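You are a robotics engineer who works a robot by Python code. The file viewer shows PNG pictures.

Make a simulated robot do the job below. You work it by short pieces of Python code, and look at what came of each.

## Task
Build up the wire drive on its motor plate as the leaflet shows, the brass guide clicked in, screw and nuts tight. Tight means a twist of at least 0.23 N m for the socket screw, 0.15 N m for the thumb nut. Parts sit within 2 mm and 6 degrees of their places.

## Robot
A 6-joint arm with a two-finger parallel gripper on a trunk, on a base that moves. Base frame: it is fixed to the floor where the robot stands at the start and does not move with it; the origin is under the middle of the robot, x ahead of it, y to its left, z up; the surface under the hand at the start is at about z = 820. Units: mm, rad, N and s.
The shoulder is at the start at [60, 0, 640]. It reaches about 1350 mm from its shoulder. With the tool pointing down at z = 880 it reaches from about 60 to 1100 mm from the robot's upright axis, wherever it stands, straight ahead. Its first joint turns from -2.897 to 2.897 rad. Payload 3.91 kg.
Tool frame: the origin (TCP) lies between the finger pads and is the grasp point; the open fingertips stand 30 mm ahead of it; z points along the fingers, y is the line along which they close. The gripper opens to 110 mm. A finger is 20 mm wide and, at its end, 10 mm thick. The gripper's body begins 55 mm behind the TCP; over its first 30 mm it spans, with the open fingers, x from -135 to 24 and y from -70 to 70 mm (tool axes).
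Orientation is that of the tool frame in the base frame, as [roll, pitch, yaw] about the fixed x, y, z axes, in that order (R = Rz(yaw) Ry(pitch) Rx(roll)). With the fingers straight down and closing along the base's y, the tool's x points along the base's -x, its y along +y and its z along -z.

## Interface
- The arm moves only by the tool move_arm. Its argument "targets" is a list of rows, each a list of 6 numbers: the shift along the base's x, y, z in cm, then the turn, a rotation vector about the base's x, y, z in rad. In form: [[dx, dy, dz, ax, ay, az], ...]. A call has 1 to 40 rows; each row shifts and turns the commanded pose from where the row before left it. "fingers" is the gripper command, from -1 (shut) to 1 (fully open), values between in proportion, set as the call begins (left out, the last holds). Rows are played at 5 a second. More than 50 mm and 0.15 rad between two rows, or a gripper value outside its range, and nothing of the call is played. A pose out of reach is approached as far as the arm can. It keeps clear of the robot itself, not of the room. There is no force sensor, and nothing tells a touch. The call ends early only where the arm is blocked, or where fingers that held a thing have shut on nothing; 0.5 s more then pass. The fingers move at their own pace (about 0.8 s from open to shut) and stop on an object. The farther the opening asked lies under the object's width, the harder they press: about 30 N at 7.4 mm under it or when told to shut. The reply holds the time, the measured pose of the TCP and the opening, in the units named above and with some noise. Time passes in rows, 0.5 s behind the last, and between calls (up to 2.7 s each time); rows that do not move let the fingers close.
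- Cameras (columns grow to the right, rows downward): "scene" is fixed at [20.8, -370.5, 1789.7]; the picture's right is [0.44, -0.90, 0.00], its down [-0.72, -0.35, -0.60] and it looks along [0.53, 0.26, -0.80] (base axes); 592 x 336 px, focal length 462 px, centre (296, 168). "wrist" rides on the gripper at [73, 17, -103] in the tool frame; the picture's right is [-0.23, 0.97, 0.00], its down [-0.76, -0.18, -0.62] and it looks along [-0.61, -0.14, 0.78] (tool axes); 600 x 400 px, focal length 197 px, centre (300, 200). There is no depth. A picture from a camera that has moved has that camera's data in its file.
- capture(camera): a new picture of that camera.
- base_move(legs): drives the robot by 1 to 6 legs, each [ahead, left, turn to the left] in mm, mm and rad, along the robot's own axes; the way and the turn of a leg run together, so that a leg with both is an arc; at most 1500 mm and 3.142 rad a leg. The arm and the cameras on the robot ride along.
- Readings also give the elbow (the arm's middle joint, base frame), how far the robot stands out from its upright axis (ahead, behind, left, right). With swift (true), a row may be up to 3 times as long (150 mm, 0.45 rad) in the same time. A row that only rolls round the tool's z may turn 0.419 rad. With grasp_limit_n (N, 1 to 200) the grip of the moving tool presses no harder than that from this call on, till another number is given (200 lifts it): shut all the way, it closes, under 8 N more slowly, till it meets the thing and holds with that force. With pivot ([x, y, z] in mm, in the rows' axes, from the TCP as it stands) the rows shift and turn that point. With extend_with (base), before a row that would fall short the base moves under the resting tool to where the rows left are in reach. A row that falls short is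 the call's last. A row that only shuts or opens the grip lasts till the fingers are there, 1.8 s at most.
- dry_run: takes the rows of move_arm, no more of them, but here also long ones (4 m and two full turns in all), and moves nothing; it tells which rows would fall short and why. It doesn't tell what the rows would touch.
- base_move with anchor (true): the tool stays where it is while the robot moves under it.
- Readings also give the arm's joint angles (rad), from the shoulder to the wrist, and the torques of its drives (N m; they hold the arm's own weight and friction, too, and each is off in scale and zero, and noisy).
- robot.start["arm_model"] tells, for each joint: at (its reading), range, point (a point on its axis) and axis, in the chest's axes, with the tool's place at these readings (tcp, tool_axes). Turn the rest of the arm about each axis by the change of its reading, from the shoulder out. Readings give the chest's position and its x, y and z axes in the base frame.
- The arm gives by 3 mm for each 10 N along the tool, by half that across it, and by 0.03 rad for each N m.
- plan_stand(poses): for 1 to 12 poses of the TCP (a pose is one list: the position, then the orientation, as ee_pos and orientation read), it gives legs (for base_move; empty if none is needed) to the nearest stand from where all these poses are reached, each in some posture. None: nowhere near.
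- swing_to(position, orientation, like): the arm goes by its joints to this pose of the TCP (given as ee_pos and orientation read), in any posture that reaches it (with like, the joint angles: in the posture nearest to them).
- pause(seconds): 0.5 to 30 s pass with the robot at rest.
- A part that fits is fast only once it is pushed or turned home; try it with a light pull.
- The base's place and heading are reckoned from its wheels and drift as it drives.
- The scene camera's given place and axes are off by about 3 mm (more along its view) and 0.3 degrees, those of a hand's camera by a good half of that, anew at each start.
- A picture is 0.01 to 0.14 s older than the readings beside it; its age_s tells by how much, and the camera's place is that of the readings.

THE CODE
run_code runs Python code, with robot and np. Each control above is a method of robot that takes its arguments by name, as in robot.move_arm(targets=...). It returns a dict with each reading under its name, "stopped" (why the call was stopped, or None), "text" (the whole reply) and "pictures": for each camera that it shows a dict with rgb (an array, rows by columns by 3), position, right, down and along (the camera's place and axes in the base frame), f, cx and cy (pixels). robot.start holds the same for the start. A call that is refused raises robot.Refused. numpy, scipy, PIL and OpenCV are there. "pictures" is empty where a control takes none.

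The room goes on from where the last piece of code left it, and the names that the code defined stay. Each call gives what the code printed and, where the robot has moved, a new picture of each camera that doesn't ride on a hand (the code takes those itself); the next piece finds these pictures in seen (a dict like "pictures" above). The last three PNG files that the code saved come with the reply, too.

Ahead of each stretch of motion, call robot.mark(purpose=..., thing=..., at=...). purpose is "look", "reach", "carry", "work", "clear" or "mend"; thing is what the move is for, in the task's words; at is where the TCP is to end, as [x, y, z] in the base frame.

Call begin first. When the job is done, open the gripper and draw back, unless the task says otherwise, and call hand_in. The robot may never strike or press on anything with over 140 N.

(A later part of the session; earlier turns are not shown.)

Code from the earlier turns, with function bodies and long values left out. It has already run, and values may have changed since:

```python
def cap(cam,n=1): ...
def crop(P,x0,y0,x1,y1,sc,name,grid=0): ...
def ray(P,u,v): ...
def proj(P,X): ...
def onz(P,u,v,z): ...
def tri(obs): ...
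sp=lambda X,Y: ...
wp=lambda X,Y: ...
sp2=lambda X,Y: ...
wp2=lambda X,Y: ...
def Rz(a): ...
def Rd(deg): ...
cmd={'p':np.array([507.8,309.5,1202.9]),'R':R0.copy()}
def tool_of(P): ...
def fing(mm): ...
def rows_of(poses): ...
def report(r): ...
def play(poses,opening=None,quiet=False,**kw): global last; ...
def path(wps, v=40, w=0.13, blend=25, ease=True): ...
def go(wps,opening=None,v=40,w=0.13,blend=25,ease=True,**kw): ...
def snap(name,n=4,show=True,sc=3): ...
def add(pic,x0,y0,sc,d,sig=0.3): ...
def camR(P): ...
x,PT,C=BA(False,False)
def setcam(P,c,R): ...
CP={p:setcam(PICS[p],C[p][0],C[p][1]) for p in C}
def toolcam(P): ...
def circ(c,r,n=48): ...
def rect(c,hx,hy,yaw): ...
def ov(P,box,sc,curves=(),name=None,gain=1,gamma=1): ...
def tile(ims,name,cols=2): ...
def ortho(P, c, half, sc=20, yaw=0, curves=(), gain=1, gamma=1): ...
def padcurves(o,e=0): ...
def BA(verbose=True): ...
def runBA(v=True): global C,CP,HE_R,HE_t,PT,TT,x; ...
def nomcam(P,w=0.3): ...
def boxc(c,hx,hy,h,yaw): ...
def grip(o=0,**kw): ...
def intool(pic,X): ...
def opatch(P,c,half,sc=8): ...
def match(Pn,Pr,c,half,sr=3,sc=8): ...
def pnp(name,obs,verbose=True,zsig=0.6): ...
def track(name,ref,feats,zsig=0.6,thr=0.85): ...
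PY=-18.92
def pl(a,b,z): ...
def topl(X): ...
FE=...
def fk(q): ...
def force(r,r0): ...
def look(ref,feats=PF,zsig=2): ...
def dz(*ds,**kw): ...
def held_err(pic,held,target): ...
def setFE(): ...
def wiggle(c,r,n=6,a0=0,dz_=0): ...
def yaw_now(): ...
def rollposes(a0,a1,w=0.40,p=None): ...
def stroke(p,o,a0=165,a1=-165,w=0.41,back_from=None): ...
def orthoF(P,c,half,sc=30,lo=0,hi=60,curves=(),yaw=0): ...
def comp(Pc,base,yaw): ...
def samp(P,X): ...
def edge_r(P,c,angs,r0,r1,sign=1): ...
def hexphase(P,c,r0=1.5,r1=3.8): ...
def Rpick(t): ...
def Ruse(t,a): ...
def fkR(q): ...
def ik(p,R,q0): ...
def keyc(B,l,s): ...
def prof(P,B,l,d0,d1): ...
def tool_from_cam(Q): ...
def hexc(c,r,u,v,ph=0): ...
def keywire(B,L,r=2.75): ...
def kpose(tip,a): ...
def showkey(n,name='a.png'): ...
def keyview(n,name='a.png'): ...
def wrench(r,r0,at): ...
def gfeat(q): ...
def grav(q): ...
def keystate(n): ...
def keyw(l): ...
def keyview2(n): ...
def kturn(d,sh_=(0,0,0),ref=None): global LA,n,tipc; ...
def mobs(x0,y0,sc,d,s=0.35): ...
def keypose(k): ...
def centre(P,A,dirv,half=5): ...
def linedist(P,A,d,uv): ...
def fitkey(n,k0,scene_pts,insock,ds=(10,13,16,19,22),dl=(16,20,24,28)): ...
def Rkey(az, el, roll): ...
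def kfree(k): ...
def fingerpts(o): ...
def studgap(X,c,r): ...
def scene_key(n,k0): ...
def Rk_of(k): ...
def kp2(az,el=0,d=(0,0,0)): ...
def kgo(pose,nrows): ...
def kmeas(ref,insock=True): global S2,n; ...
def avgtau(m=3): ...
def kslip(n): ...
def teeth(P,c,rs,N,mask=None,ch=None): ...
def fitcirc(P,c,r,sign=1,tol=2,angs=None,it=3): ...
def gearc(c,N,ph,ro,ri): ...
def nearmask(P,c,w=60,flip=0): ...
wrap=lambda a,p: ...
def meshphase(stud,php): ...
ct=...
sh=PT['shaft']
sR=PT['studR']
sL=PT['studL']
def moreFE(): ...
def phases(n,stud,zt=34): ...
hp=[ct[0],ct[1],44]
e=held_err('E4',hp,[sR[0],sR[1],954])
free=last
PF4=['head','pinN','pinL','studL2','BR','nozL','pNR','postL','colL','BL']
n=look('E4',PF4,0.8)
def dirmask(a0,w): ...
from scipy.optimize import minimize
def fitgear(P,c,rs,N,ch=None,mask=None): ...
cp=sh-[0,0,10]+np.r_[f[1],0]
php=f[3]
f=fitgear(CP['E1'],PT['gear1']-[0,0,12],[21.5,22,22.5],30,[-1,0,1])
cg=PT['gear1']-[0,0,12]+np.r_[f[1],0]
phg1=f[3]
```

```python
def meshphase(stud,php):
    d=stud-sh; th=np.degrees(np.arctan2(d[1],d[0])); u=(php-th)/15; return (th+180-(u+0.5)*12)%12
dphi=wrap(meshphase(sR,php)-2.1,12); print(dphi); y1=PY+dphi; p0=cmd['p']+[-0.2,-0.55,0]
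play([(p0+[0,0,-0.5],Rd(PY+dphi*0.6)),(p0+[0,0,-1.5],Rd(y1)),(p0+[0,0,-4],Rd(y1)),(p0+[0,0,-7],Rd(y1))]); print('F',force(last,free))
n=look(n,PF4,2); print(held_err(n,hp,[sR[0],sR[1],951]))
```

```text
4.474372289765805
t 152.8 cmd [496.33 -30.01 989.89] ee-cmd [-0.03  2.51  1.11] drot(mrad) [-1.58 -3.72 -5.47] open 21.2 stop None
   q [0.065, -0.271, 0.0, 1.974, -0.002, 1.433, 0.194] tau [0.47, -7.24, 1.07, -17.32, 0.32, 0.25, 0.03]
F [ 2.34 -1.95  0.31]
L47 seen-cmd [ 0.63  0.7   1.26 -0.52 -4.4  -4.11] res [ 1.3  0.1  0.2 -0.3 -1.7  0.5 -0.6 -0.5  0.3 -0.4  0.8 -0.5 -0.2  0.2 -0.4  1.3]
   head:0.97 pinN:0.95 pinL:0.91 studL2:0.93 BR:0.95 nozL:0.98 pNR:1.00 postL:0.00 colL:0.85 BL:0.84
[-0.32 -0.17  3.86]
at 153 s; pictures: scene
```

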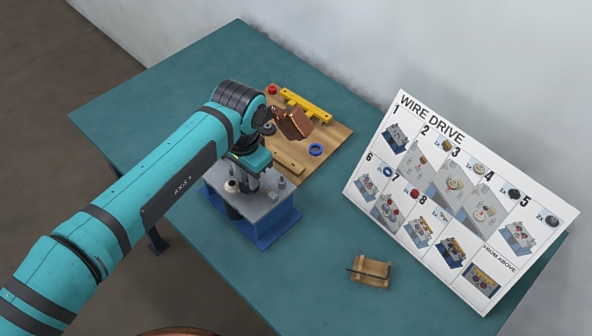

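```python
p0=cmd['p']+[0.2,-0.1,0]; play([(p0+[0,0,d],cmd['R']) for d in(-2.5,-6,-9)]); F=force(last,free); print('F',F)
n=look(n,PF4,2); e=held_err(n,hp,[sR[0],sR[1],928.5]); print(e)
if F[2]<3 and e[2]>-10.5:
    dz(-4,-8,-10.5,-12); n=look(n,PF4,2); print(held_err(n,hp,[sR[0],sR[1],928.5]))
ov(CP[n],(235,85,385,215),8,[],'a.png',gamma=0.7)
```

```text
t 153.7 cmd [496.53 -30.11 980.89] ee-cmd [0.17 2.51 0.21] drot(mrad) [-1.58 -3.72 -5.47] open 21.2 stop None
   q [0.065, -0.269, 0.0, 1.99, -0.002, 1.415, 0.194] tau [0.6, -8.03, 0.98, -16.79, 0.42, 0.35, 0.03]
F [ 2.83 -2.34  0.67]
L48 seen-cmd [ 0.5   0.8   0.91  0.22 -4.08 -4.11] res [-0.1  0.3 -0.3  0.4 -0.4 -0.3 -0.1 -0.3 -0.1  0.   0.3 -0.3  0.6 -0.4  0.2  0.6]
   head:0.97 pinN:0.96 pinL:0.93 studL2:0.94 BR:0.98 nozL:0.98 pNR:1.00 postL:0.00 colL:0.54 BL:0.91
[-0.38 -0.2  -9.3 ]
t 154.7 cmd [496.53 -30.11 968.89] ee-cmd [0.37 1.91 4.31] drot(mrad) [-1.58 -3.72 -5.47] open 21.2 stop None
   q [0.065, -0.267, 0.0, 2.004, -0.002, 1.401, 0.194] tau [0.0, -3.97, 1.21, -12.11, 0.27, 0.41, 0.02]
   F [ 3.02 -1.91  9.21]
L49 seen-cmd [ 0.5   0.85  5.13 -1.53 -4.89 -4.77] res [-0.1  0.4  0.4 -0.3 -0.9 -0.4 -0.4 -0.2  0.6  0.2 -0.   0.2  0.2 -0.3  0.4  0.6]
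   head:0.97 pinN:0.95 pinL:0.92 studL2:0.97 BR:0.97 nozL:0.98 pNR:1.00 postL:0.21 colL:0.00 BL:0.94
[-0.41 -0.18 -1.52]
at 155 s; pictures: scene, a.png
```

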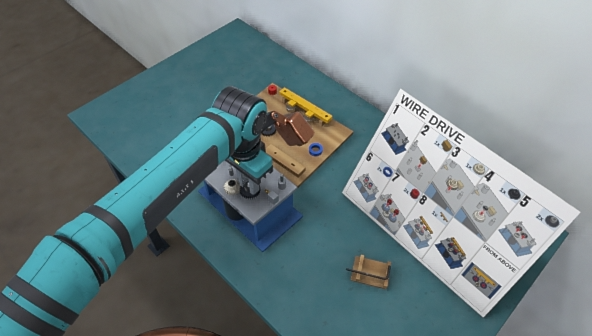

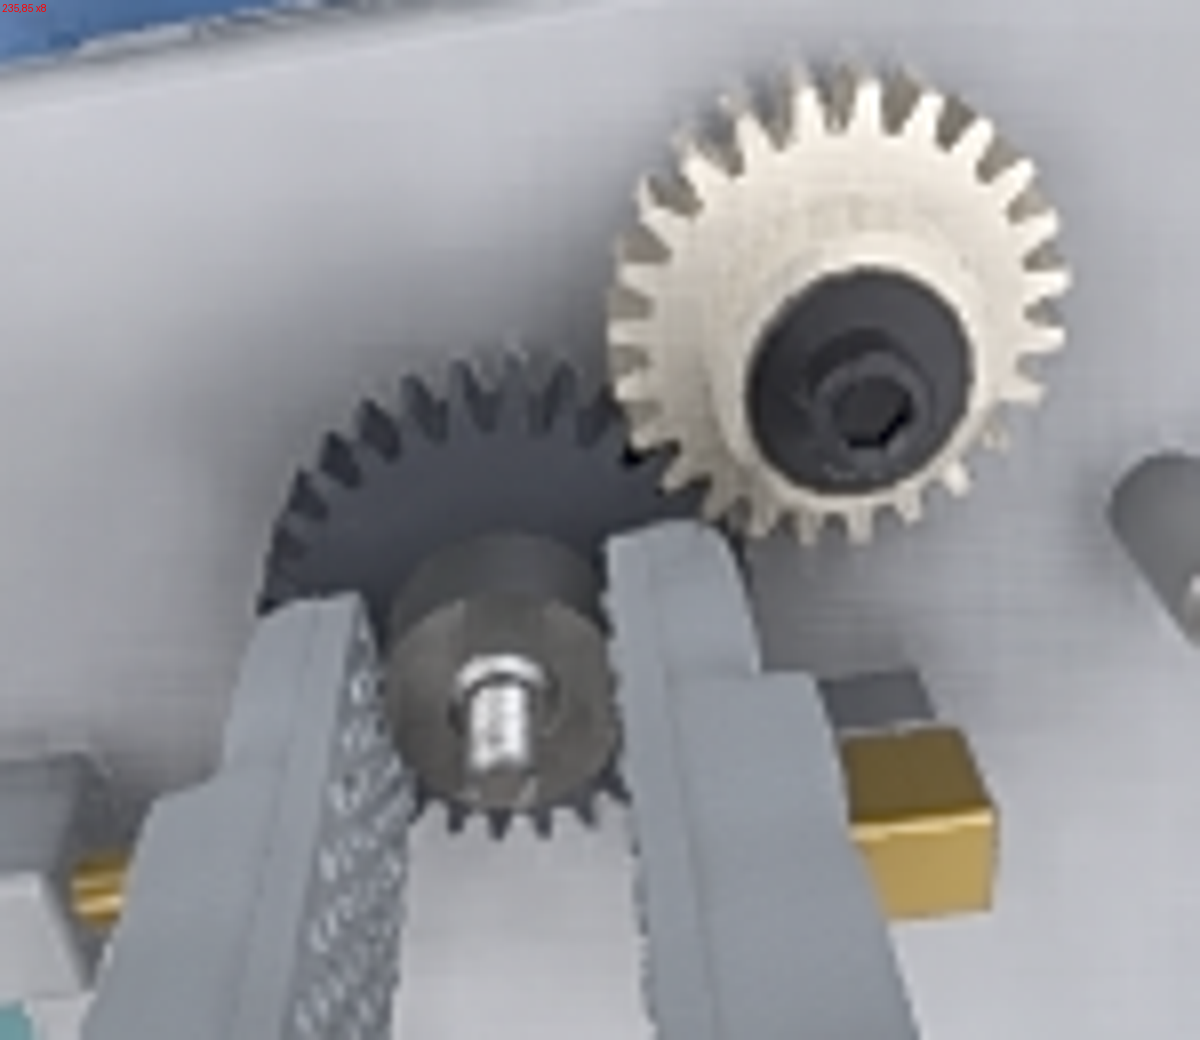

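```python
robot.mark(purpose='clear',thing='grey gear',at=[497,-30,1025])
play([(cmd['p']+[0,0,4.3],cmd['R'])],opening=30,quiet=True)
g1=PT['gear1']; yL=-22; dphi=wrap(meshphase(sL,php)-phg1,12); yp=yL-dphi; print(dphi,yp)
robot.mark(purpose='reach',thing='grey gear',at=[747,63,876])
go([((496.5,-30,1030),cmd['R']),((g1[0]+.4,g1[1]-.6,1030),Rd(yp)),((g1[0]+.4,g1[1]-.6,893),Rd(yp))],v=45,blend=40)
def snapn(name):
    P=snap(name,show=False); CP[name]=nomcam(P); TT[name]=tool_from_cam(CP[name]); return P
F1=snapn('F1'); c,r_,m=fitcirc(CP['F1'],g1,5.2); print(c,r_,m,intool('F1',c)); f=fitgear(CP['F1'],c-[0,0,10],[21.5,22,22.5],30,[-1,0,1]); print(f)
ov(CP['F1'],(245,110,355,200),8,[circ(c,r_),gearc(c-[0,0,10],30,phg1,23.6,20.3)],'a.png')
```

```text
2.20898837492793 -24.20898837492793
t 158.5 cmd [747.06  62.55 893.  ] ee-cmd [-1.06  1.55 -1.6 ] drot(mrad) [-1.77 -2.49 -3.07] open 30.2 stop None
   q [-0.094, 0.175, 0.0, 1.693, -0.003, 1.269, 0.522] tau [0.59, -24.88, 0.65, -17.05, -0.43, -0.21, 0.06]
F1 cam tcp-cmd [ 0.26  0.84 -0.24] drot [-4.12 -2.91 -4.1 ]
[747.7   62.5  854.15] 5.03 0.06 [-0.55  0.01 38.78]
(30, array([-0.4 ,  0.64]), np.float64(1.02), np.float64(5.16))
at 158 s; pictures: scene, a.png
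```

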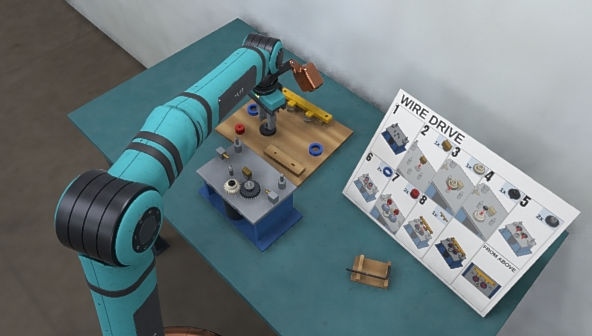

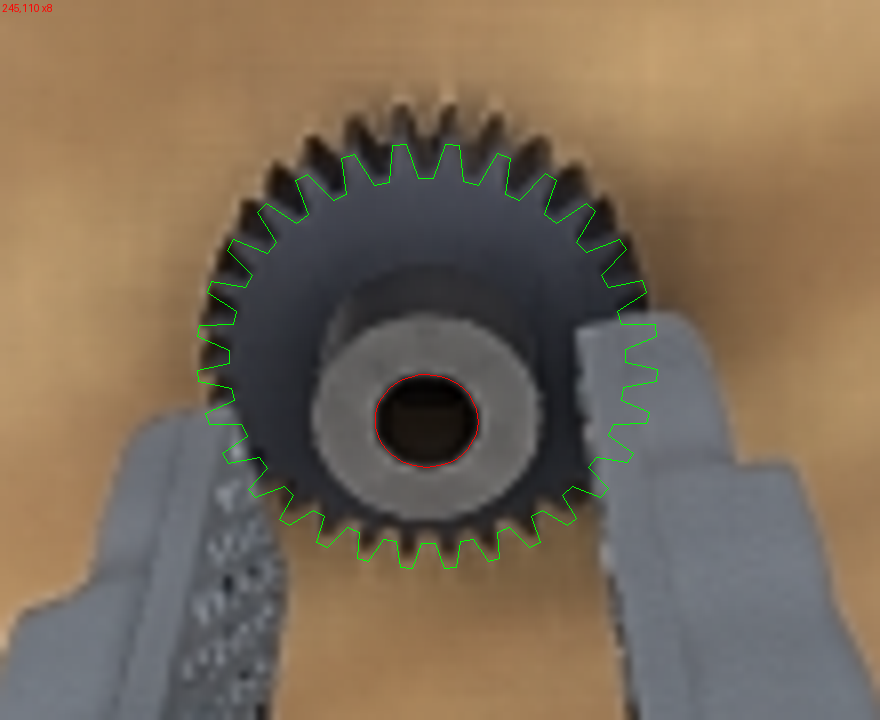

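```python
e=held_err('F1',[0,0,22],c); free=last
go([(cmd['p']+e*[0.8,0.8,1],cmd['R'])],v=10); print('F',force(last,free))
F2=snap('F2',show=False); ct,r_,m=fitcirc(toolcam(F2),[0,0,22],5.1); print(ct,r_,m)
if np.abs(ct[:2]).max()<1.5 and m<0.2:
    grip(0); robot.mark(purpose='carry',thing='grey gear',at=[518,31,974])
    go([(cmd['p']+[0,0,50],Rd(yp)),((650,48,1040),Rd(yL)),((sL[0]-.1,sL[1]-.6,1040),Rd(yL)),((sL[0]-.1,sL[1]-.6,1016),Rd(yL))],v=45,blend=30)
    F3=snapn('F3'); ct,r_,m=fitcirc(toolcam(F3),[0,0,22],5.1); print(ct,r_,m)
    ov(CP['F3'],(150,70,410,220),6,[PT[k] for k in('head','postL','postR','studL','studR','guide2','BL_no','BR_no','BL_fo','BR_fo')],'b.png')
```

```text
t 159.6 cmd [747.48  62.35 876.22] ee-cmd [-0.18  1.05 -0.52] drot(mrad) [-1.77 -2.49 -3.07] open 30.2 stop None
   q [-0.094, 0.182, 0.0, 1.714, -0.003, 1.241, 0.522] tau [0.55, -24.48, 1.0, -16.83, -0.3, -0.23, 0.11]
F [-0.05 -0.47  0.5 ]
F2 cam tcp-cmd [ 0.65  0.97 -0.37] drot [-3.29 -4.94 -1.83]
[ 0.68 -0.21 22.  ] 5.01 0.05
t 160.1 cmd [747.48  62.35 876.22] ee-cmd [-0.48  1.45 -0.52] drot(mrad) [-2.77  0.16 -3.07] open 21.3 stop None
   q [-0.094, 0.182, 0.0, 1.714, -0.003, 1.241, 0.522] tau [1.42, -25.0, 0.88, -16.79, -0.36, -0.21, 0.11]
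t 162.5 cmd [ 517.44   30.7  1016.  ] ee-cmd [-0.14  0.3   0.  ] drot(mrad) [ 3.87 -2.66 -6.62] open 21.3 stop None
   q [-0.068, -0.234, 0.0, 1.899, 0.002, 1.477, 0.457] tau [0.73, -9.67, 0.48, -18.37, -0.36, -0.24, 0.15]
F3 cam tcp-cmd [0.42 1.65 0.72] drot [ 0.45 -0.7  -3.05]
[ 0.55  0.09 22.  ] 5.13 0.06
at 162 s; pictures: scene, b.png
```

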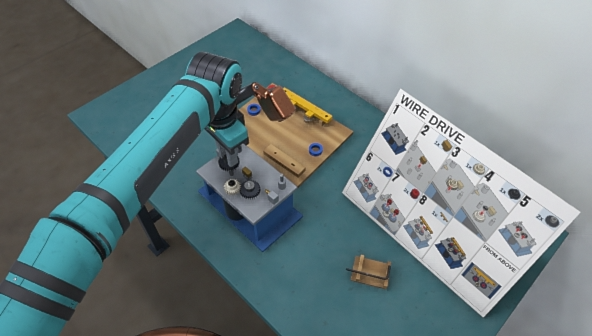

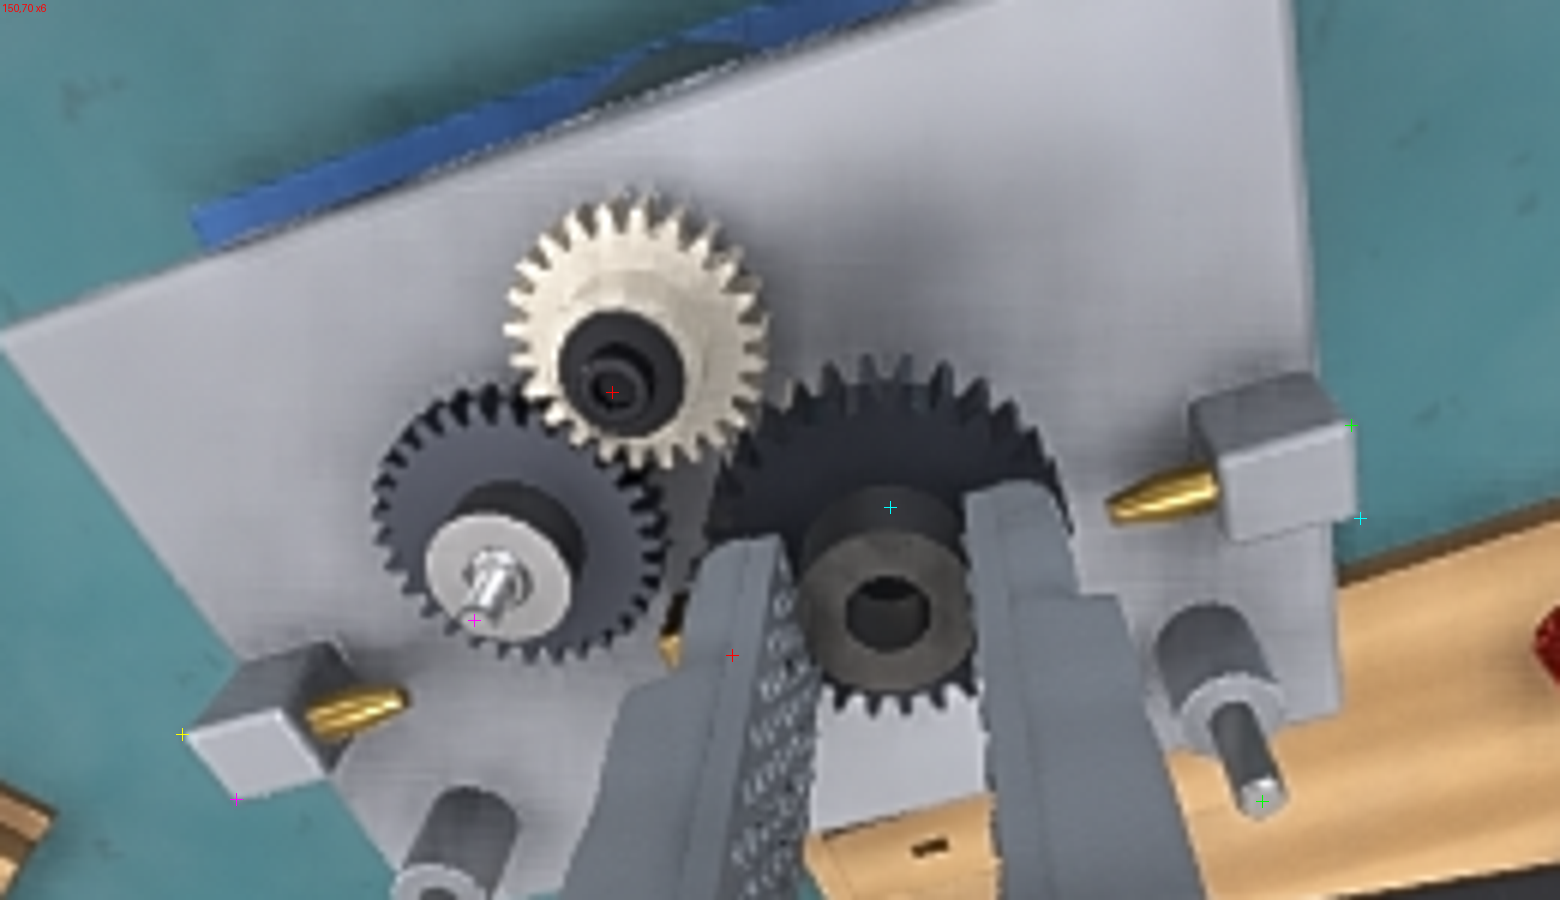

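```python
add('F3',150,70,6,{'head':(613,386),'studR':(477,620),'postL':(1262,797)},0.25)
add('F3',150,70,6,{'BR_no':(183,732),'BR_fo':(238,798),'BR_fi':(330,776),'BL_no':(1354,420),'BL_fo':(1360,513),'BL_fi':(1233,544)},0.5)
runBA(False); setFE(); sh=PT['shaft']; sR=PT['studR']; sL=PT['studL']; moreFE(); FE['hubR']=(np.r_[sR[:2],951.8],13); print(sL,TT['F3'][0]-cmd['p'])
f=fitgear(CP['F3'],sh-[0,0,10],[17,17.5,18],24); print(f); php=f[3]
p,R=TT['F3']; cg=p+R@[ct[0],ct[1],33]; b=teeth(CP['F3'],cg,[22,22.5],30,nearmask(CP['F3'],cg,20,180)); dphi=wrap(meshphase(sL,php)-b[2]-6,12); print(b,dphi); yL+=dphi
hp=[ct[0],ct[1],44]; tg_=sL+[0.45,0.1,0]; e=held_err('F3',hp,[tg_[0],tg_[1],953.5]); print(e); free=last
go([(cmd['p']+e*[0.7,0.7,1],Rd(yL))],v=10); print('F',force(last,free))
PF5=['head','pinN','hubR','BR','nozL','nozR','pNR','pNL','colL','BL']
n=look('F3',PF5,0.8); print(held_err(n,hp,[tg_[0],tg_[1],951]))
```

```text
[517.56  31.37 964.31] [0.32 0.34 0.73]
(24, array([-0.01, -0.12]), np.float64(36.17), np.float64(1.54))
(29, np.float64(22.3), np.float64(0.85)) 0.05915135636026925
[  0.7    0.1  -19.23]
t 163.5 cmd [517.93  30.78 996.77] ee-cmd [-0.03  2.12 -1.07] drot(mrad) [ 3.88 -2.66 -7.65] open 21.3 stop None
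   q [-0.07, -0.232, 0.0, 1.934, 0.002, 1.44, 0.457] tau [0.2, -8.58, 0.19, -18.09, -0.34, -0.32, 0.2]
F [-0.39 -0.22  0.91]
L50 seen-cmd [-0.06  0.35  0.46  1.57 -1.38 -4.15] res [-0.4  0.3  0.3 -0.2 -0.1 -0.3 -0.3  0.4  1.  -0.7 -0.2 -0.8  0.1  0.5  0.1  0.  -0.3 -0.1 -0.3  0.5]
   head:0.98 pinN:0.95 hubR:0.94 BR:0.99 nozL:0.96 nozR:0.95 pNR:0.99 pNL:0.99 colL:0.95 BL:0.97
[ 0.55 -0.01 -2.23]
at 164 s; pictures: scene
```

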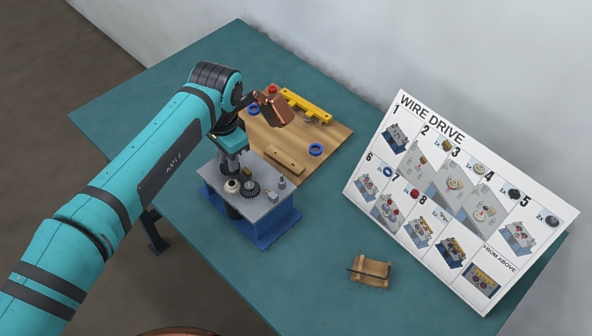

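```python
p0=cmd['p']+[0.4,0,0]; play([(p0+[0,0,d],cmd['R']) for d in(-1,-3.5,-7)]); F=force(last,free); print('F',F)
n=look(n,PF5,2); e=held_err(n,hp,[tg_[0],tg_[1],951]); print(e)
if F[2]<3 and e[2]>3:
    dz(-3,-6,-9,-13,-16.5,-19); n=look(n,PF5,2); print(held_err(n,hp,[tg_[0],tg_[1],930]))
ov(CP[n],(195,105,355,225),8,[],'a.png',gamma=0.7)
```

```text
t 164.5 cmd [518.33  30.78 989.77] ee-cmd [-0.23  0.62  1.03] drot(mrad) [-0.72  2.45 -6.65] open 21.3 stop None
   q [-0.072, -0.23, 0.0, 1.943, -0.002, 1.429, 0.459] tau [0.12, -8.63, 0.94, -17.99, 0.44, -0.42, 0.07]
F [-0.55 -3.21  1.17]
L51 seen-cmd [ 0.27  0.33  1.44 -1.17  1.34 -4.47] res [-0.3  0.2 -0.   0.  -0.2 -0.   0.3  0.2 -0.2 -0.1 -0.   0.6  0.3 -0.2  0.6 -0.2  0.1 -0.7 -0.5  0.4]
   head:0.97 pinN:0.95 hubR:0.98 BR:0.99 nozL:0.98 nozR:0.97 pNR:1.00 pNL:0.99 colL:0.96 BL:0.97
[-0.07  0.13  3.79]
t 165.8 cmd [518.33  30.78 970.77] ee-cmd [-0.13  0.22  3.53] drot(mrad) [ 1.1  -1.53 -4.65] open 21.3 stop None
   q [-0.07, -0.23, 0.0, 1.972, 0.002, 1.396, 0.457] tau [-0.24, -6.67, 0.77, -14.43, 0.37, 0.48, 0.14]
   F [ 3.04 -2.8   6.11]
L52 seen-cmd [-0.27  0.1   3.69  1.33 -3.4  -4.66] res [-0.2  1.1 -0.3 -1.3  0.3 -0.3 -0.   0.1 -1.7  0.1 -0.1  0.1  0.5  0.4  0.9 -0.2]
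   head:0.96 pinN:0.95 hubR:0.93 BR:0.99 nozL:0.97 nozR:0.94 pNR:1.00 pNL:0.98 colL:0.39 BL:0.82
[ 0.27  0.24 -0.45]
at 166 s; pictures: scene, a.png
```

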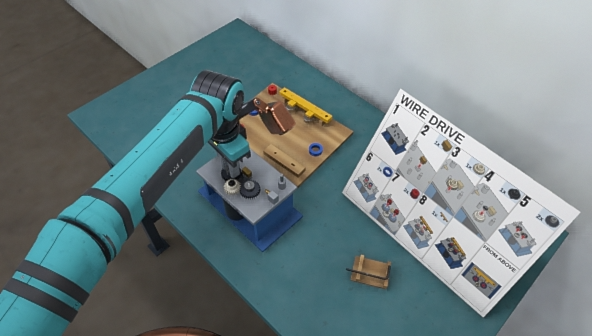

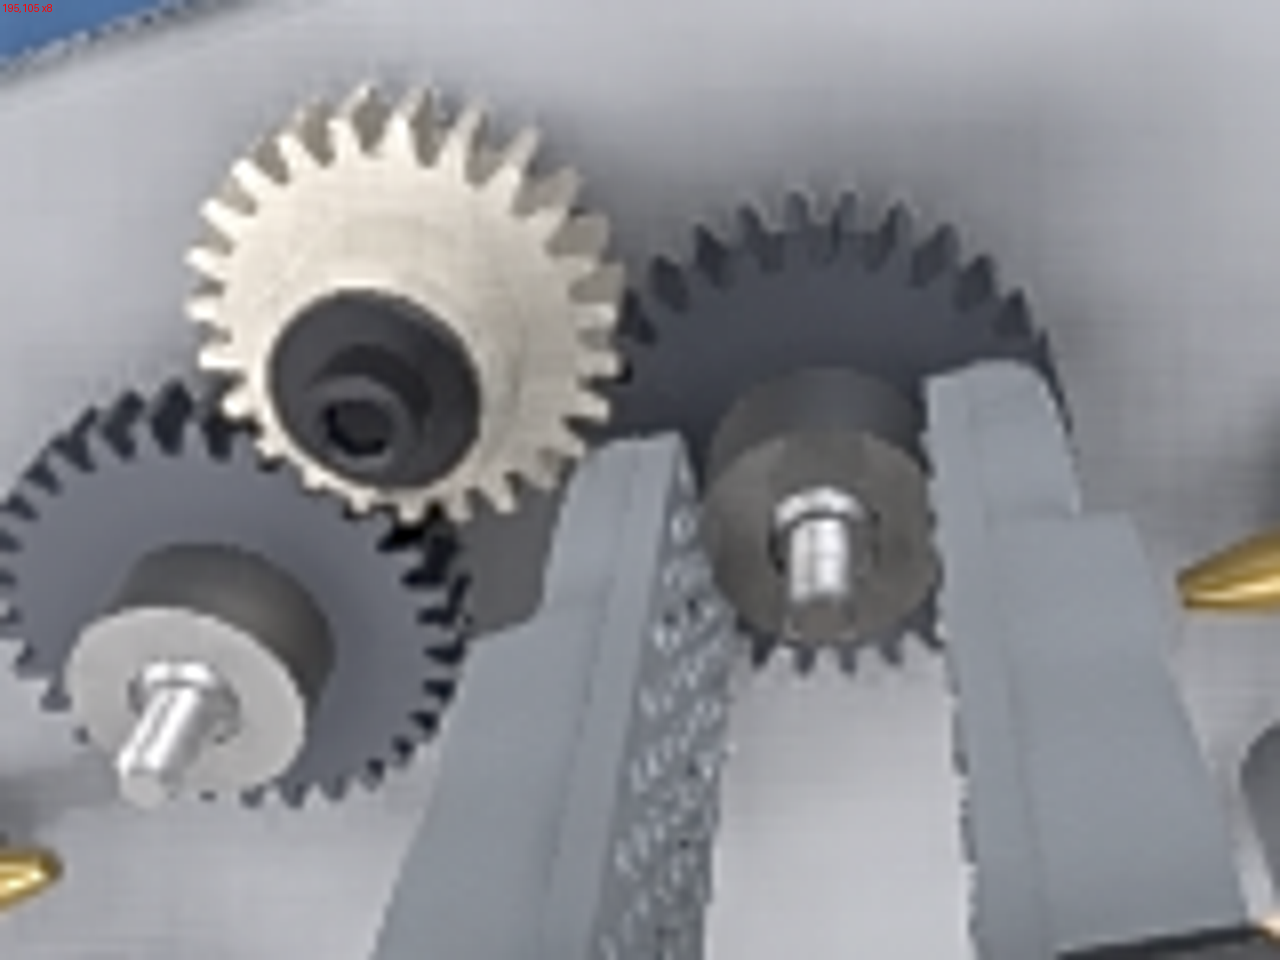

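```python
robot.mark(purpose='clear',thing='grey gear',at=[518,31,1025])
play([(cmd['p']+[0,0,3],cmd['R'])],opening=30,quiet=True)
r2=PT['ring2']; print(r2,PT['ring1'],PT['bNL'])
robot.mark(purpose='reach',thing='blue ring',at=[737,-85,865])
go([((518.3,30.8,1030),cmd['R']),((680,-55,1030),Rd(-20)),((r2[0]+.4,r2[1]-.6,950),Rd(-20)),((r2[0]+.4,r2[1]-.6,885),Rd(-20))],opening=46,v=45,blend=35)
G1=snapn('G1'); ov(CP['G1'],(215,100,385,215),7,[circ(r2,11.5),circ(r2,19),circ(r2-[0,0,12],19)],'a.png')
```

```text
[737.19 -84.82 843.83] [794.13 133.99 843.82] [689.67 199.56 831.38]
t 169.3 cmd [737.59 -85.42 885.  ] ee-cmd [-0.99  1.32 -1.1 ] drot(mrad) [-0.3  -2.02 -1.53] open 46.4 stop None
   q [0.124, 0.164, 0.0, 1.719, -0.002, 1.253, 0.227] tau [0.62, -24.78, 0.98, -17.23, -0.25, -0.23, 0.13]
G1 cam tcp-cmd [-1.61 -0.    0.31] drot [-2.73 -1.6  -1.58]
at 169 s; pictures: scene, a.png
```

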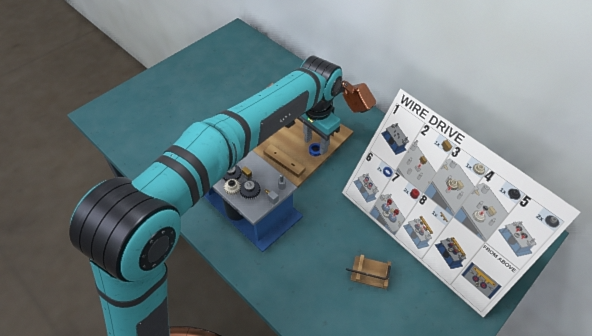

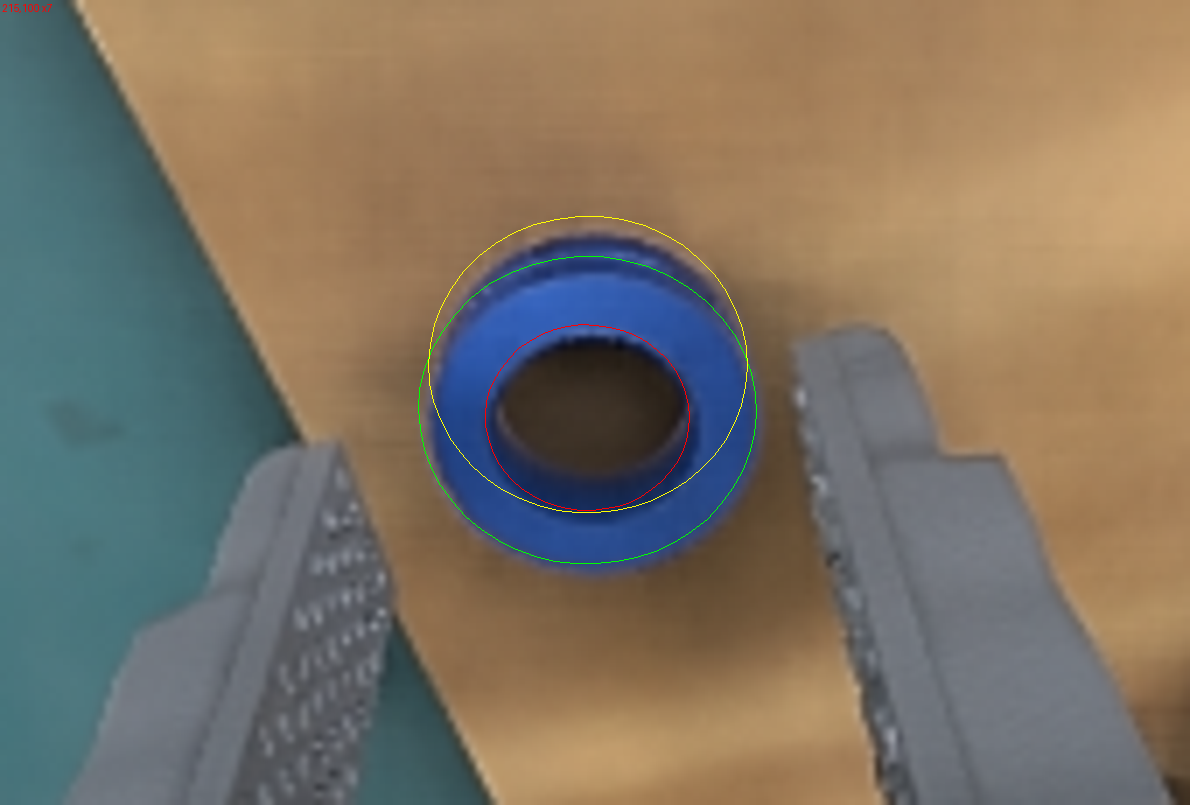

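```python
def chan(P,w): return dict(P,flt=(P['flt']@np.array(w,float))[...,None])
def ringfit(P,c): return fitcirc(chan(P,[0,0.5,1]),c,11.3,1,3)
c,r_,m=ringfit(CP['G1'],np.r_[r2[:2],843.4]); print(c,r_,m)
e=held_err('G1',[0,0,21.5],c); print(e); free=last
go([(cmd['p']+e*[0.85,0.85,1],cmd['R'])],v=12); print('F',force(last,free))
G2=snap('G2',show=False); ct,r_,m=ringfit(toolcam(G2),[0,0,21.5]); print(ct,r_,m)
if np.abs(ct[:2]).max()<1.5 and m<0.2:
    grip(0); robot.mark(purpose='carry',thing='blue ring',at=[497,-30,974])
    go([(cmd['p']+[0,0,60],Rd(-20)),((640,-62,1030),Rd(-20.5)),((sR[0]-.2,sR[1]-.7,1030),Rd(-20.5)),((sR[0]-.2,sR[1]-.7,992),Rd(-20.5))],v=45,blend=28)
    G3=snapn('G3'); ct,r_,m=ringfit(toolcam(G3),[0,0,21.5]); print(ct,r_,m)
    track('G3','L46',['head','pinN','BR','nozL','pNR','colL','BL','guide2'],0.8); hp=[ct[0],ct[1],33.5]; print(held_err('G3',hp,np.r_[sR[:2],952]))
    ov(CP['G3'],(235,85,385,215),8,[sR,circ(np.r_[sR[:2],952],11),PT['head']],'b.png')
```

```text
[739.04 -85.28 843.4 ] 11.86 0.08
[  1.91   0.17 -20.2 ]
t 170.4 cmd [739.22 -85.27 864.8 ] ee-cmd [-0.02  1.77 -1.9 ] drot(mrad) [ 0.04 -1.08 -1.53] open 46.4 stop None
   q [0.124, 0.178, 0.0, 1.742, -0.002, 1.218, 0.229] tau [1.31, -24.98, 0.7, -17.06, -0.21, -0.32, 0.08]
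F [-0.29  0.12  0.27]
G2 cam tcp-cmd [ 0.44 -0.21 -0.06] drot [-0.59 -1.84 -2.91]
[ 0.59 -0.06 21.5 ] 11.9 0.14
t 171.4 cmd [739.22 -85.27 864.8 ] ee-cmd [-1.02 -0.13 -0.5 ] drot(mrad) [-0.21  1.14 -2.53] open 35.3 stop None
   q [0.122, 0.178, 0.0, 1.74, 0.0, 1.22, 0.229] tau [1.23, -24.8, 0.76, -15.63, -0.36, -0.26, 0.12]
t 174.3 cmd [496.68 -30.1  992.  ] ee-cmd [-0.28  2.1  -0.6 ] drot(mrad) [-3.36  1.26 -1.8 ] open 35.3 stop None
   q [0.065, -0.269, 0.0, 1.972, 0.0, 1.436, 0.297] tau [0.38, -7.27, 0.44, -17.85, -0.37, -0.28, 0.12]
G3 cam tcp-cmd [ 0.64  1.34 -0.05] drot [-1.27  0.12 -2.19]
[ 0.77 -0.26 21.5 ] 11.55 0.11
G3 seen-cmd [ 0.51  1.14 -0.35 -0.82  0.02 -2.53] res [ 0.2 -0.2 -0.3 -0.   0.3 -0.7  0.1 -0.1 -0.4  0.9]
   head:0.97 pinN:0.96 BR:0.71 nozL:0.98 pNR:1.00 colL:0.67 BL:0.93 guide2:0.00
[ 0.51 -0.44 -6.15]
at 174 s; pictures: scene, b.png
```

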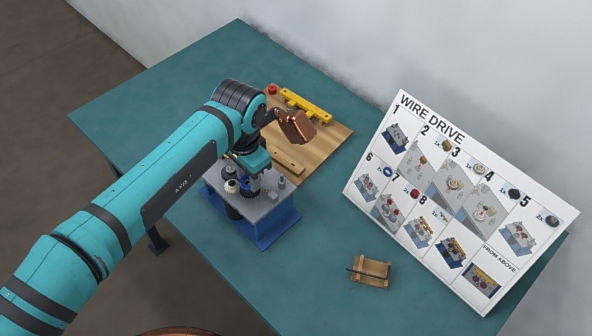

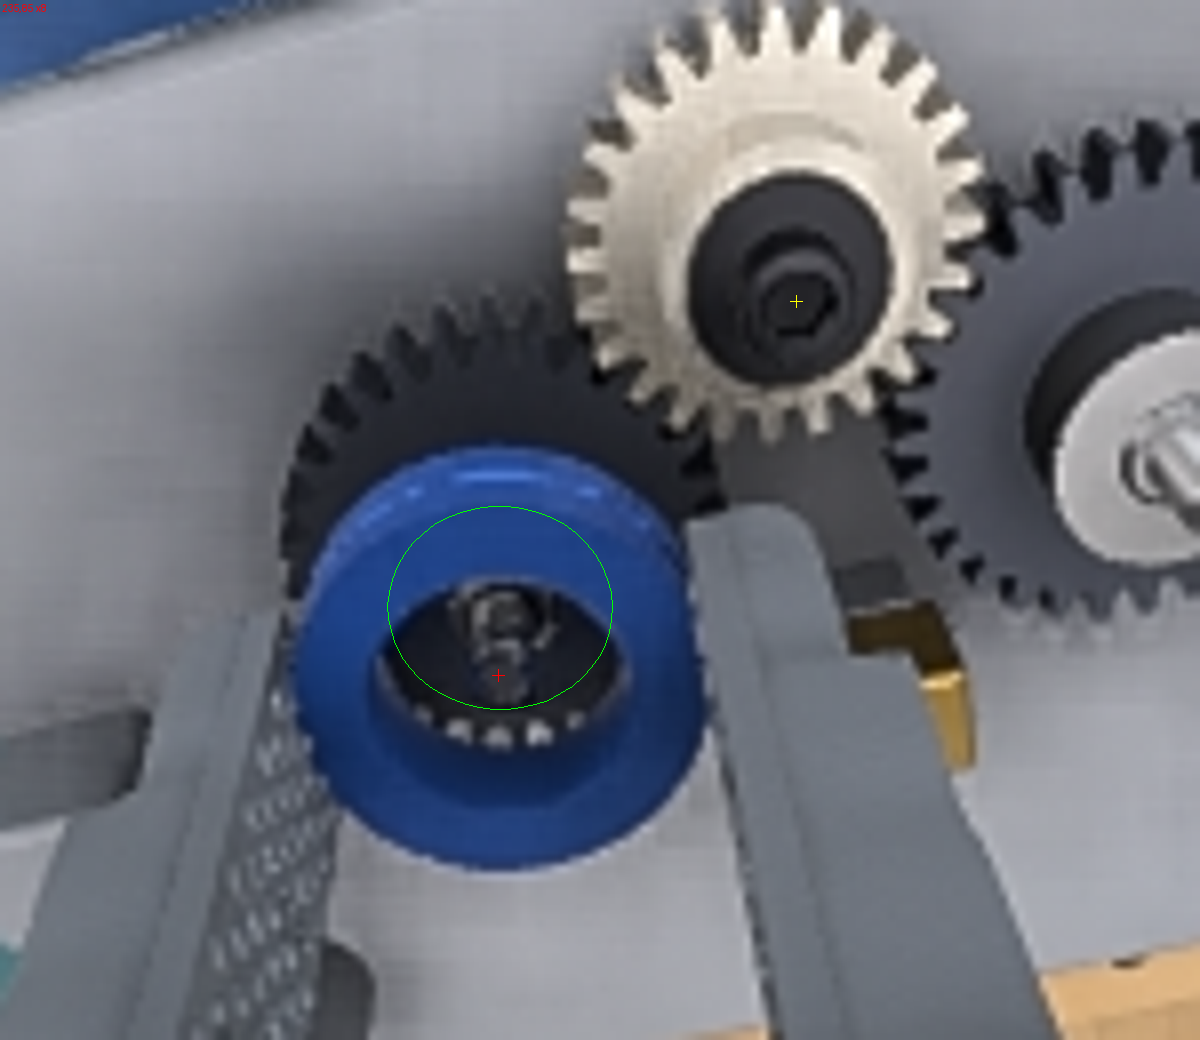

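```python
def ringfit2(P,c):
    c1,r1,m1=fitcirc(chan(P,[-1,0,1]),c,11.5,1,2.5,angs=np.arange(-50,75,5)); c2,r2_,m2=fitcirc(P,c,18.3,1,2.5,angs=np.arange(140,240,5))
    a=np.radians(13); u=np.array([np.cos(a),np.sin(a),0]); return c1,r1,c2,r2_,(c1@u+r1),(c2@u-r2_)
print(ringfit2(toolcam(G3),[0,0,21.5]))
Pt=toolcam(G3); pts=np.array([onz(Pt,235+X/8,85+Y/8,21.5) for X,Y in[(501,577),(501,808),(368,690),(635,690)]]); print(pts,(pts[0]+pts[1])/2,(pts[2]+pts[3])/2)
ct=np.array([((pts[0]+pts[1])/2)[0]*0.5+ct[0]*0.5,0,21.5]); hp=[ct[0],0,33.5]
e=held_err('G3',hp,np.r_[sR[:2]+[0.2,0.1],952]); print(e); free=last; p0=cmd['p']+[0.8*e[0],0.8*e[1],0]
play([(p0+[0,0,d],cmd['R']) for d in(-2.5,-5,-7.5,-10)]); F=force(last,free); print('F',F)
PF6=['head','pinN','pinL','BR','nozL','pNR','colL','BL']
n=look('G3',PF6,2); e=held_err(n,hp,np.r_[sR[:2],952]); print(e)
if F[2]<3 and e[2]>2.7:
    dz(-3,-6,-8.5,-10.5); n=look(n,PF6,2); print(held_err(n,hp,np.r_[sR[:2],940]))
ov(CP[n],(235,85,385,215),8,[],'a.png',gamma=0.7)
```

```text
(array([ 1.44,  0.14, 21.5 ]), np.float64(11.17), array([ 0.4 , -0.12, 21.5 ]), np.float64(18.42), np.float64(12.602868375101668), np.float64(-18.060353237949915))
[[ 12.44   2.67  21.5 ]
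 [-10.36  -2.77  21.5 ]
 [  4.52 -11.29  21.5 ]
 [ -0.78  11.67  21.5 ]] [ 1.04 -0.05 21.5 ] [ 1.87  0.19 21.5 ]
[ 0.74 -0.64 -6.15]
t 175.4 cmd [497.27 -30.61 982.  ] ee-cmd [-0.37  0.81  2.6 ] drot(mrad) [ 2.08 -1.85 -1.8 ] open 35.3 stop None
   q [0.066, -0.269, 0.0, 1.984, 0.0, 1.421, 0.293] tau [1.02, -4.55, 0.44, -13.9, -0.63, -0.28, 0.11]
F [0.07 1.12 7.06]
L53 seen-cmd [-0.21  0.65  2.48  0.66 -2.66 -2.31] res [ 0.  -0.3 -0.2  0.3 -0.2 -0.1  0.9  0.2  0.1 -0.3 -0.3 -0.1 -0.1  0.2  0.2  0.3]
   head:0.98 pinN:0.94 pinL:0.96 BR:0.97 nozL:0.97 pNR:1.00 colL:0.97 BL:0.90
[0.57 0.22 1.02]
at 175 s; pictures: scene, a.png
```

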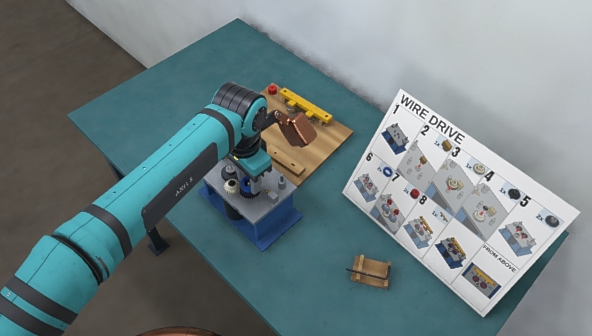

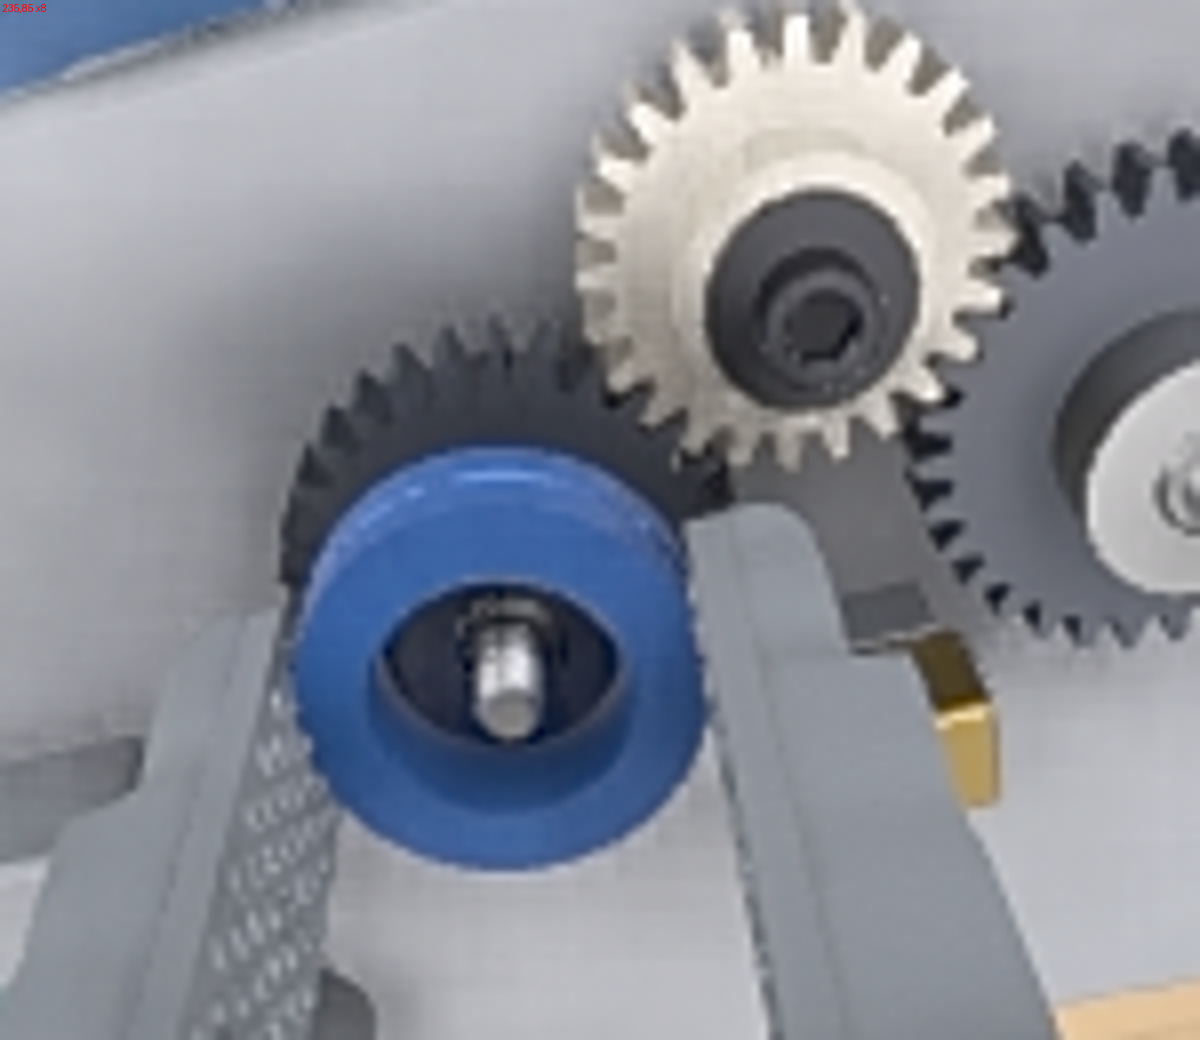

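```python
robot.mark(purpose='work',thing='blue ring',at=[497,-30,974])
wiggle(cmd['p']+[0.5,0.45,0.6],0.5,6,a0=0.7); F=force(last,free)
n=look(n,PF6,2); e=held_err(n,hp,np.r_[sR[:2],952]); print(e)
if F[2]<3 and e[2]>2.2:
    dz(-3,-6,-9,-11); n=look(n,PF6,2); print(held_err(n,hp,np.r_[sR[:2],940]))
ov(CP[n],(235,85,385,215),8,[],'a.png',gamma=0.7)
```

```text
t 177.3 cmd [497.77 -30.16 982.6 ] ee-cmd [ 0.93  2.46 -0.3 ] drot(mrad) [-2.43  0.91 -0.8 ] open 35.3 stop None
   q [0.065, -0.265, 0.0, 1.986, 0.0, 1.419, 0.295] tau [0.7, -7.01, 0.88, -16.94, -0.3, -0.26, 0.11]
F [ 0.11 -0.21  1.47]
L54 seen-cmd [ 0.53  0.8  -0.07 -0.36 -0.18 -2.34] res [ 0.2  0.2 -0.1 -0.2  0.6  0.  -3.2 -0.6 -0.  -0.1  0.8  0.6  0.3  0.1 -0.1 -0. ]
   head:0.99 pinN:0.96 pinL:0.97 BR:0.93 nozL:0.98 pNR:1.00 colL:0.96 BL:0.99
[-0.58 -0.34  2.97]
t 178.3 cmd [497.77 -30.16 971.6 ] ee-cmd [0.13 1.06 0.  ] drot(mrad) [-0.56  0.21 -0.8 ] open 35.3 stop None
   q [0.066, -0.264, 0.0, 2.004, 0.0, 1.401, 0.293] tau [1.26, -7.35, 0.73, -17.33, -0.25, -0.14, 0.14]
   F [ 0.58 -0.31  0.58]
L55 seen-cmd [ 0.33  0.16  1.09 -0.13 -0.21 -1.96] res [-0.   0.1 -0.2 -0.3 -0.7 -0.3  1.8  0.  -0.1 -0.  -0.5 -0.4  0.3  1. ]
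   head:0.98 pinN:0.97 pinL:0.97 BR:0.96 nozL:0.99 pNR:0.99 colL:0.46 BL:0.91
[-0.38  0.28  0.81]
at 178 s; pictures: scene, a.png
```

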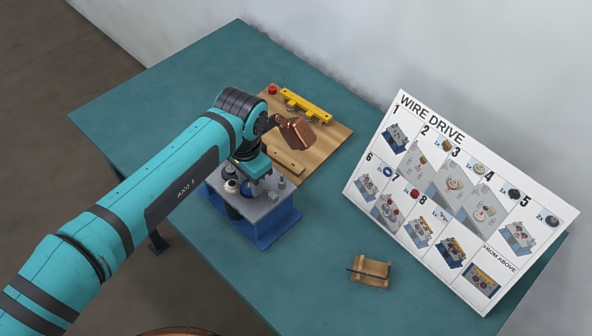

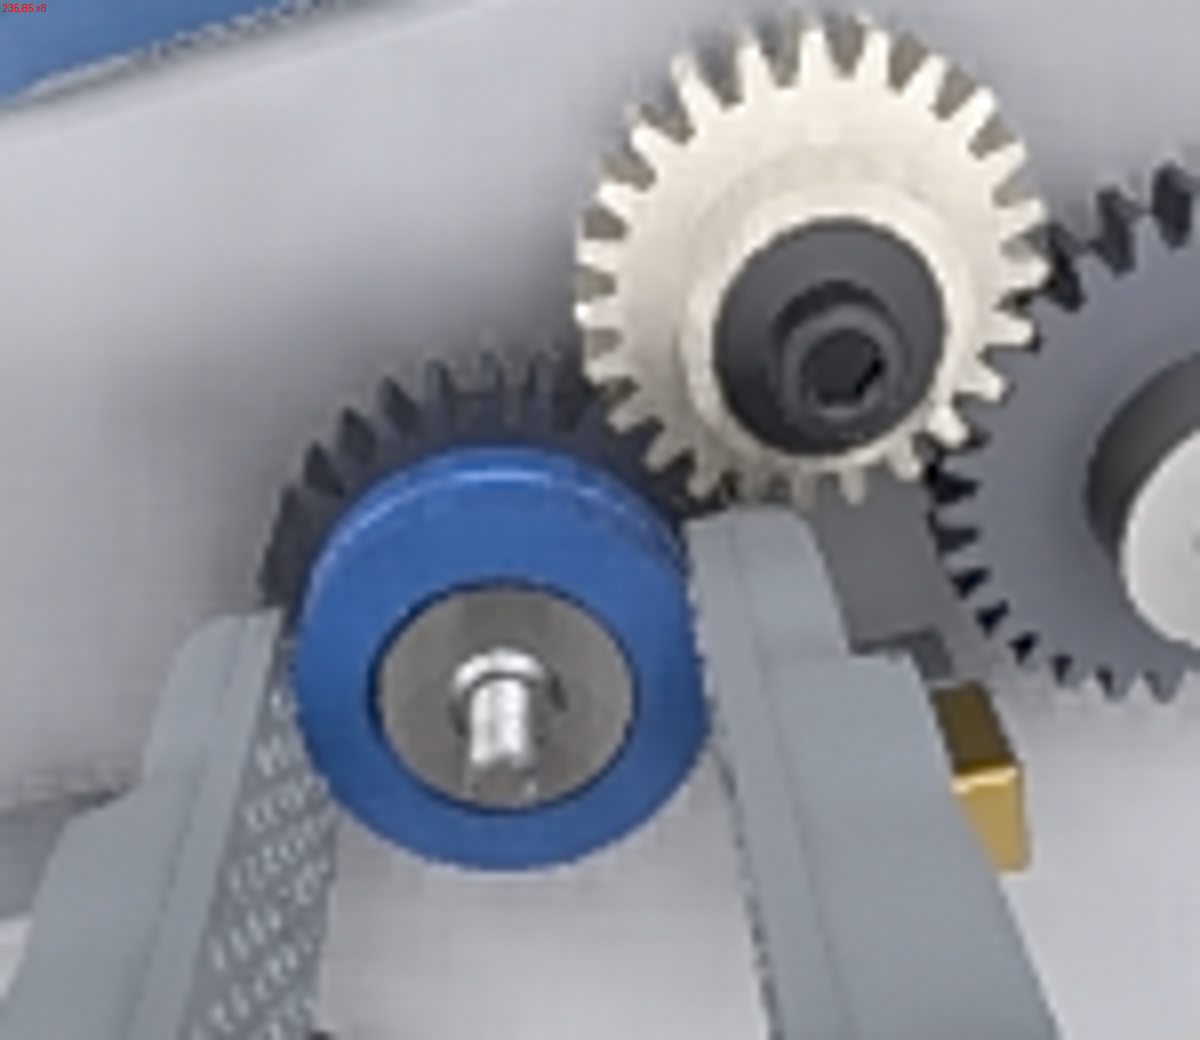

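```python
dz(-1.8); n=look(n,PF6,2); print(held_err(n,hp,np.r_[sR[:2],940]))
robot.mark(purpose='clear',thing='blue ring',at=[498,-30,1025])
play([(cmd['p']+[0,0,2.3],cmd['R'])],opening=42,quiet=True)
r1=np.r_[PT['ring1'][:2],843.4]; robot.mark(purpose='reach',thing='blue ring',at=[794,134,865])
go([((497.7,-30.1,1032),cmd['R']),((700,82,1032),Rd(-18)),((r1[0]+.8,r1[1]-.6,950),Rd(-17.5)),((r1[0]+.8,r1[1]-.6,885),Rd(-17.5))],v=45,blend=25)
H1=snapn('H1'); c,r_,m=ringfit(CP['H1'],r1); print(c,r_,m); ov(CP['H1'],(215,100,385,215),6,[circ(c,11.5),circ(c,18.4),circ(c-[0,0,12],18.4)],'a.png')
```

```text
t 178.6 cmd [497.77 -30.16 969.8 ] ee-cmd [-0.17  1.26  1.7 ] drot(mrad) [-2.43  0.91 -0.8 ] open 35.3 stop None
   q [0.065, -0.265, 0.0, 2.004, -0.002, 1.401, 0.295] tau [0.13, -5.96, 0.28, -14.77, 0.04, -0.01, 0.18]
   F [ 1.06 -1.69  4.85]
L56 seen-cmd [ 0.03  0.33  2.81 -1.86 -1.12 -1.68] res [-0.1 -0.  -0.1 -0.5 -0.1 -0.1  0.5  0.2  0.3 -0.3  0.   0.  -0.5  0.9  0.   0.1]
   head:0.99 pinN:0.98 pinL:0.98 BR:0.99 nozL:0.98 pNR:1.00 colL:0.98 BL:0.99
[-0.11  0.18  0.89]
t 182.5 cmd [794.93 133.39 885.  ] ee-cmd [ 0.57  1.11 -0.8 ] drot(mrad) [-2.81  3.   -8.16] open 42.5 stop None
   q [-0.183, 0.274, 0.0, 1.574, -0.002, 1.292, 0.497] tau [1.53, -29.41, 0.42, -17.46, -0.16, -0.24, 0.04]
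H1 cam tcp-cmd [ 1.06 -0.11 -1.37] drot [-4.63  0.74 -9.1 ]
[794.65 132.07 843.4 ] 11.8 0.11
at 182 s; pictures: scene, a.png
```

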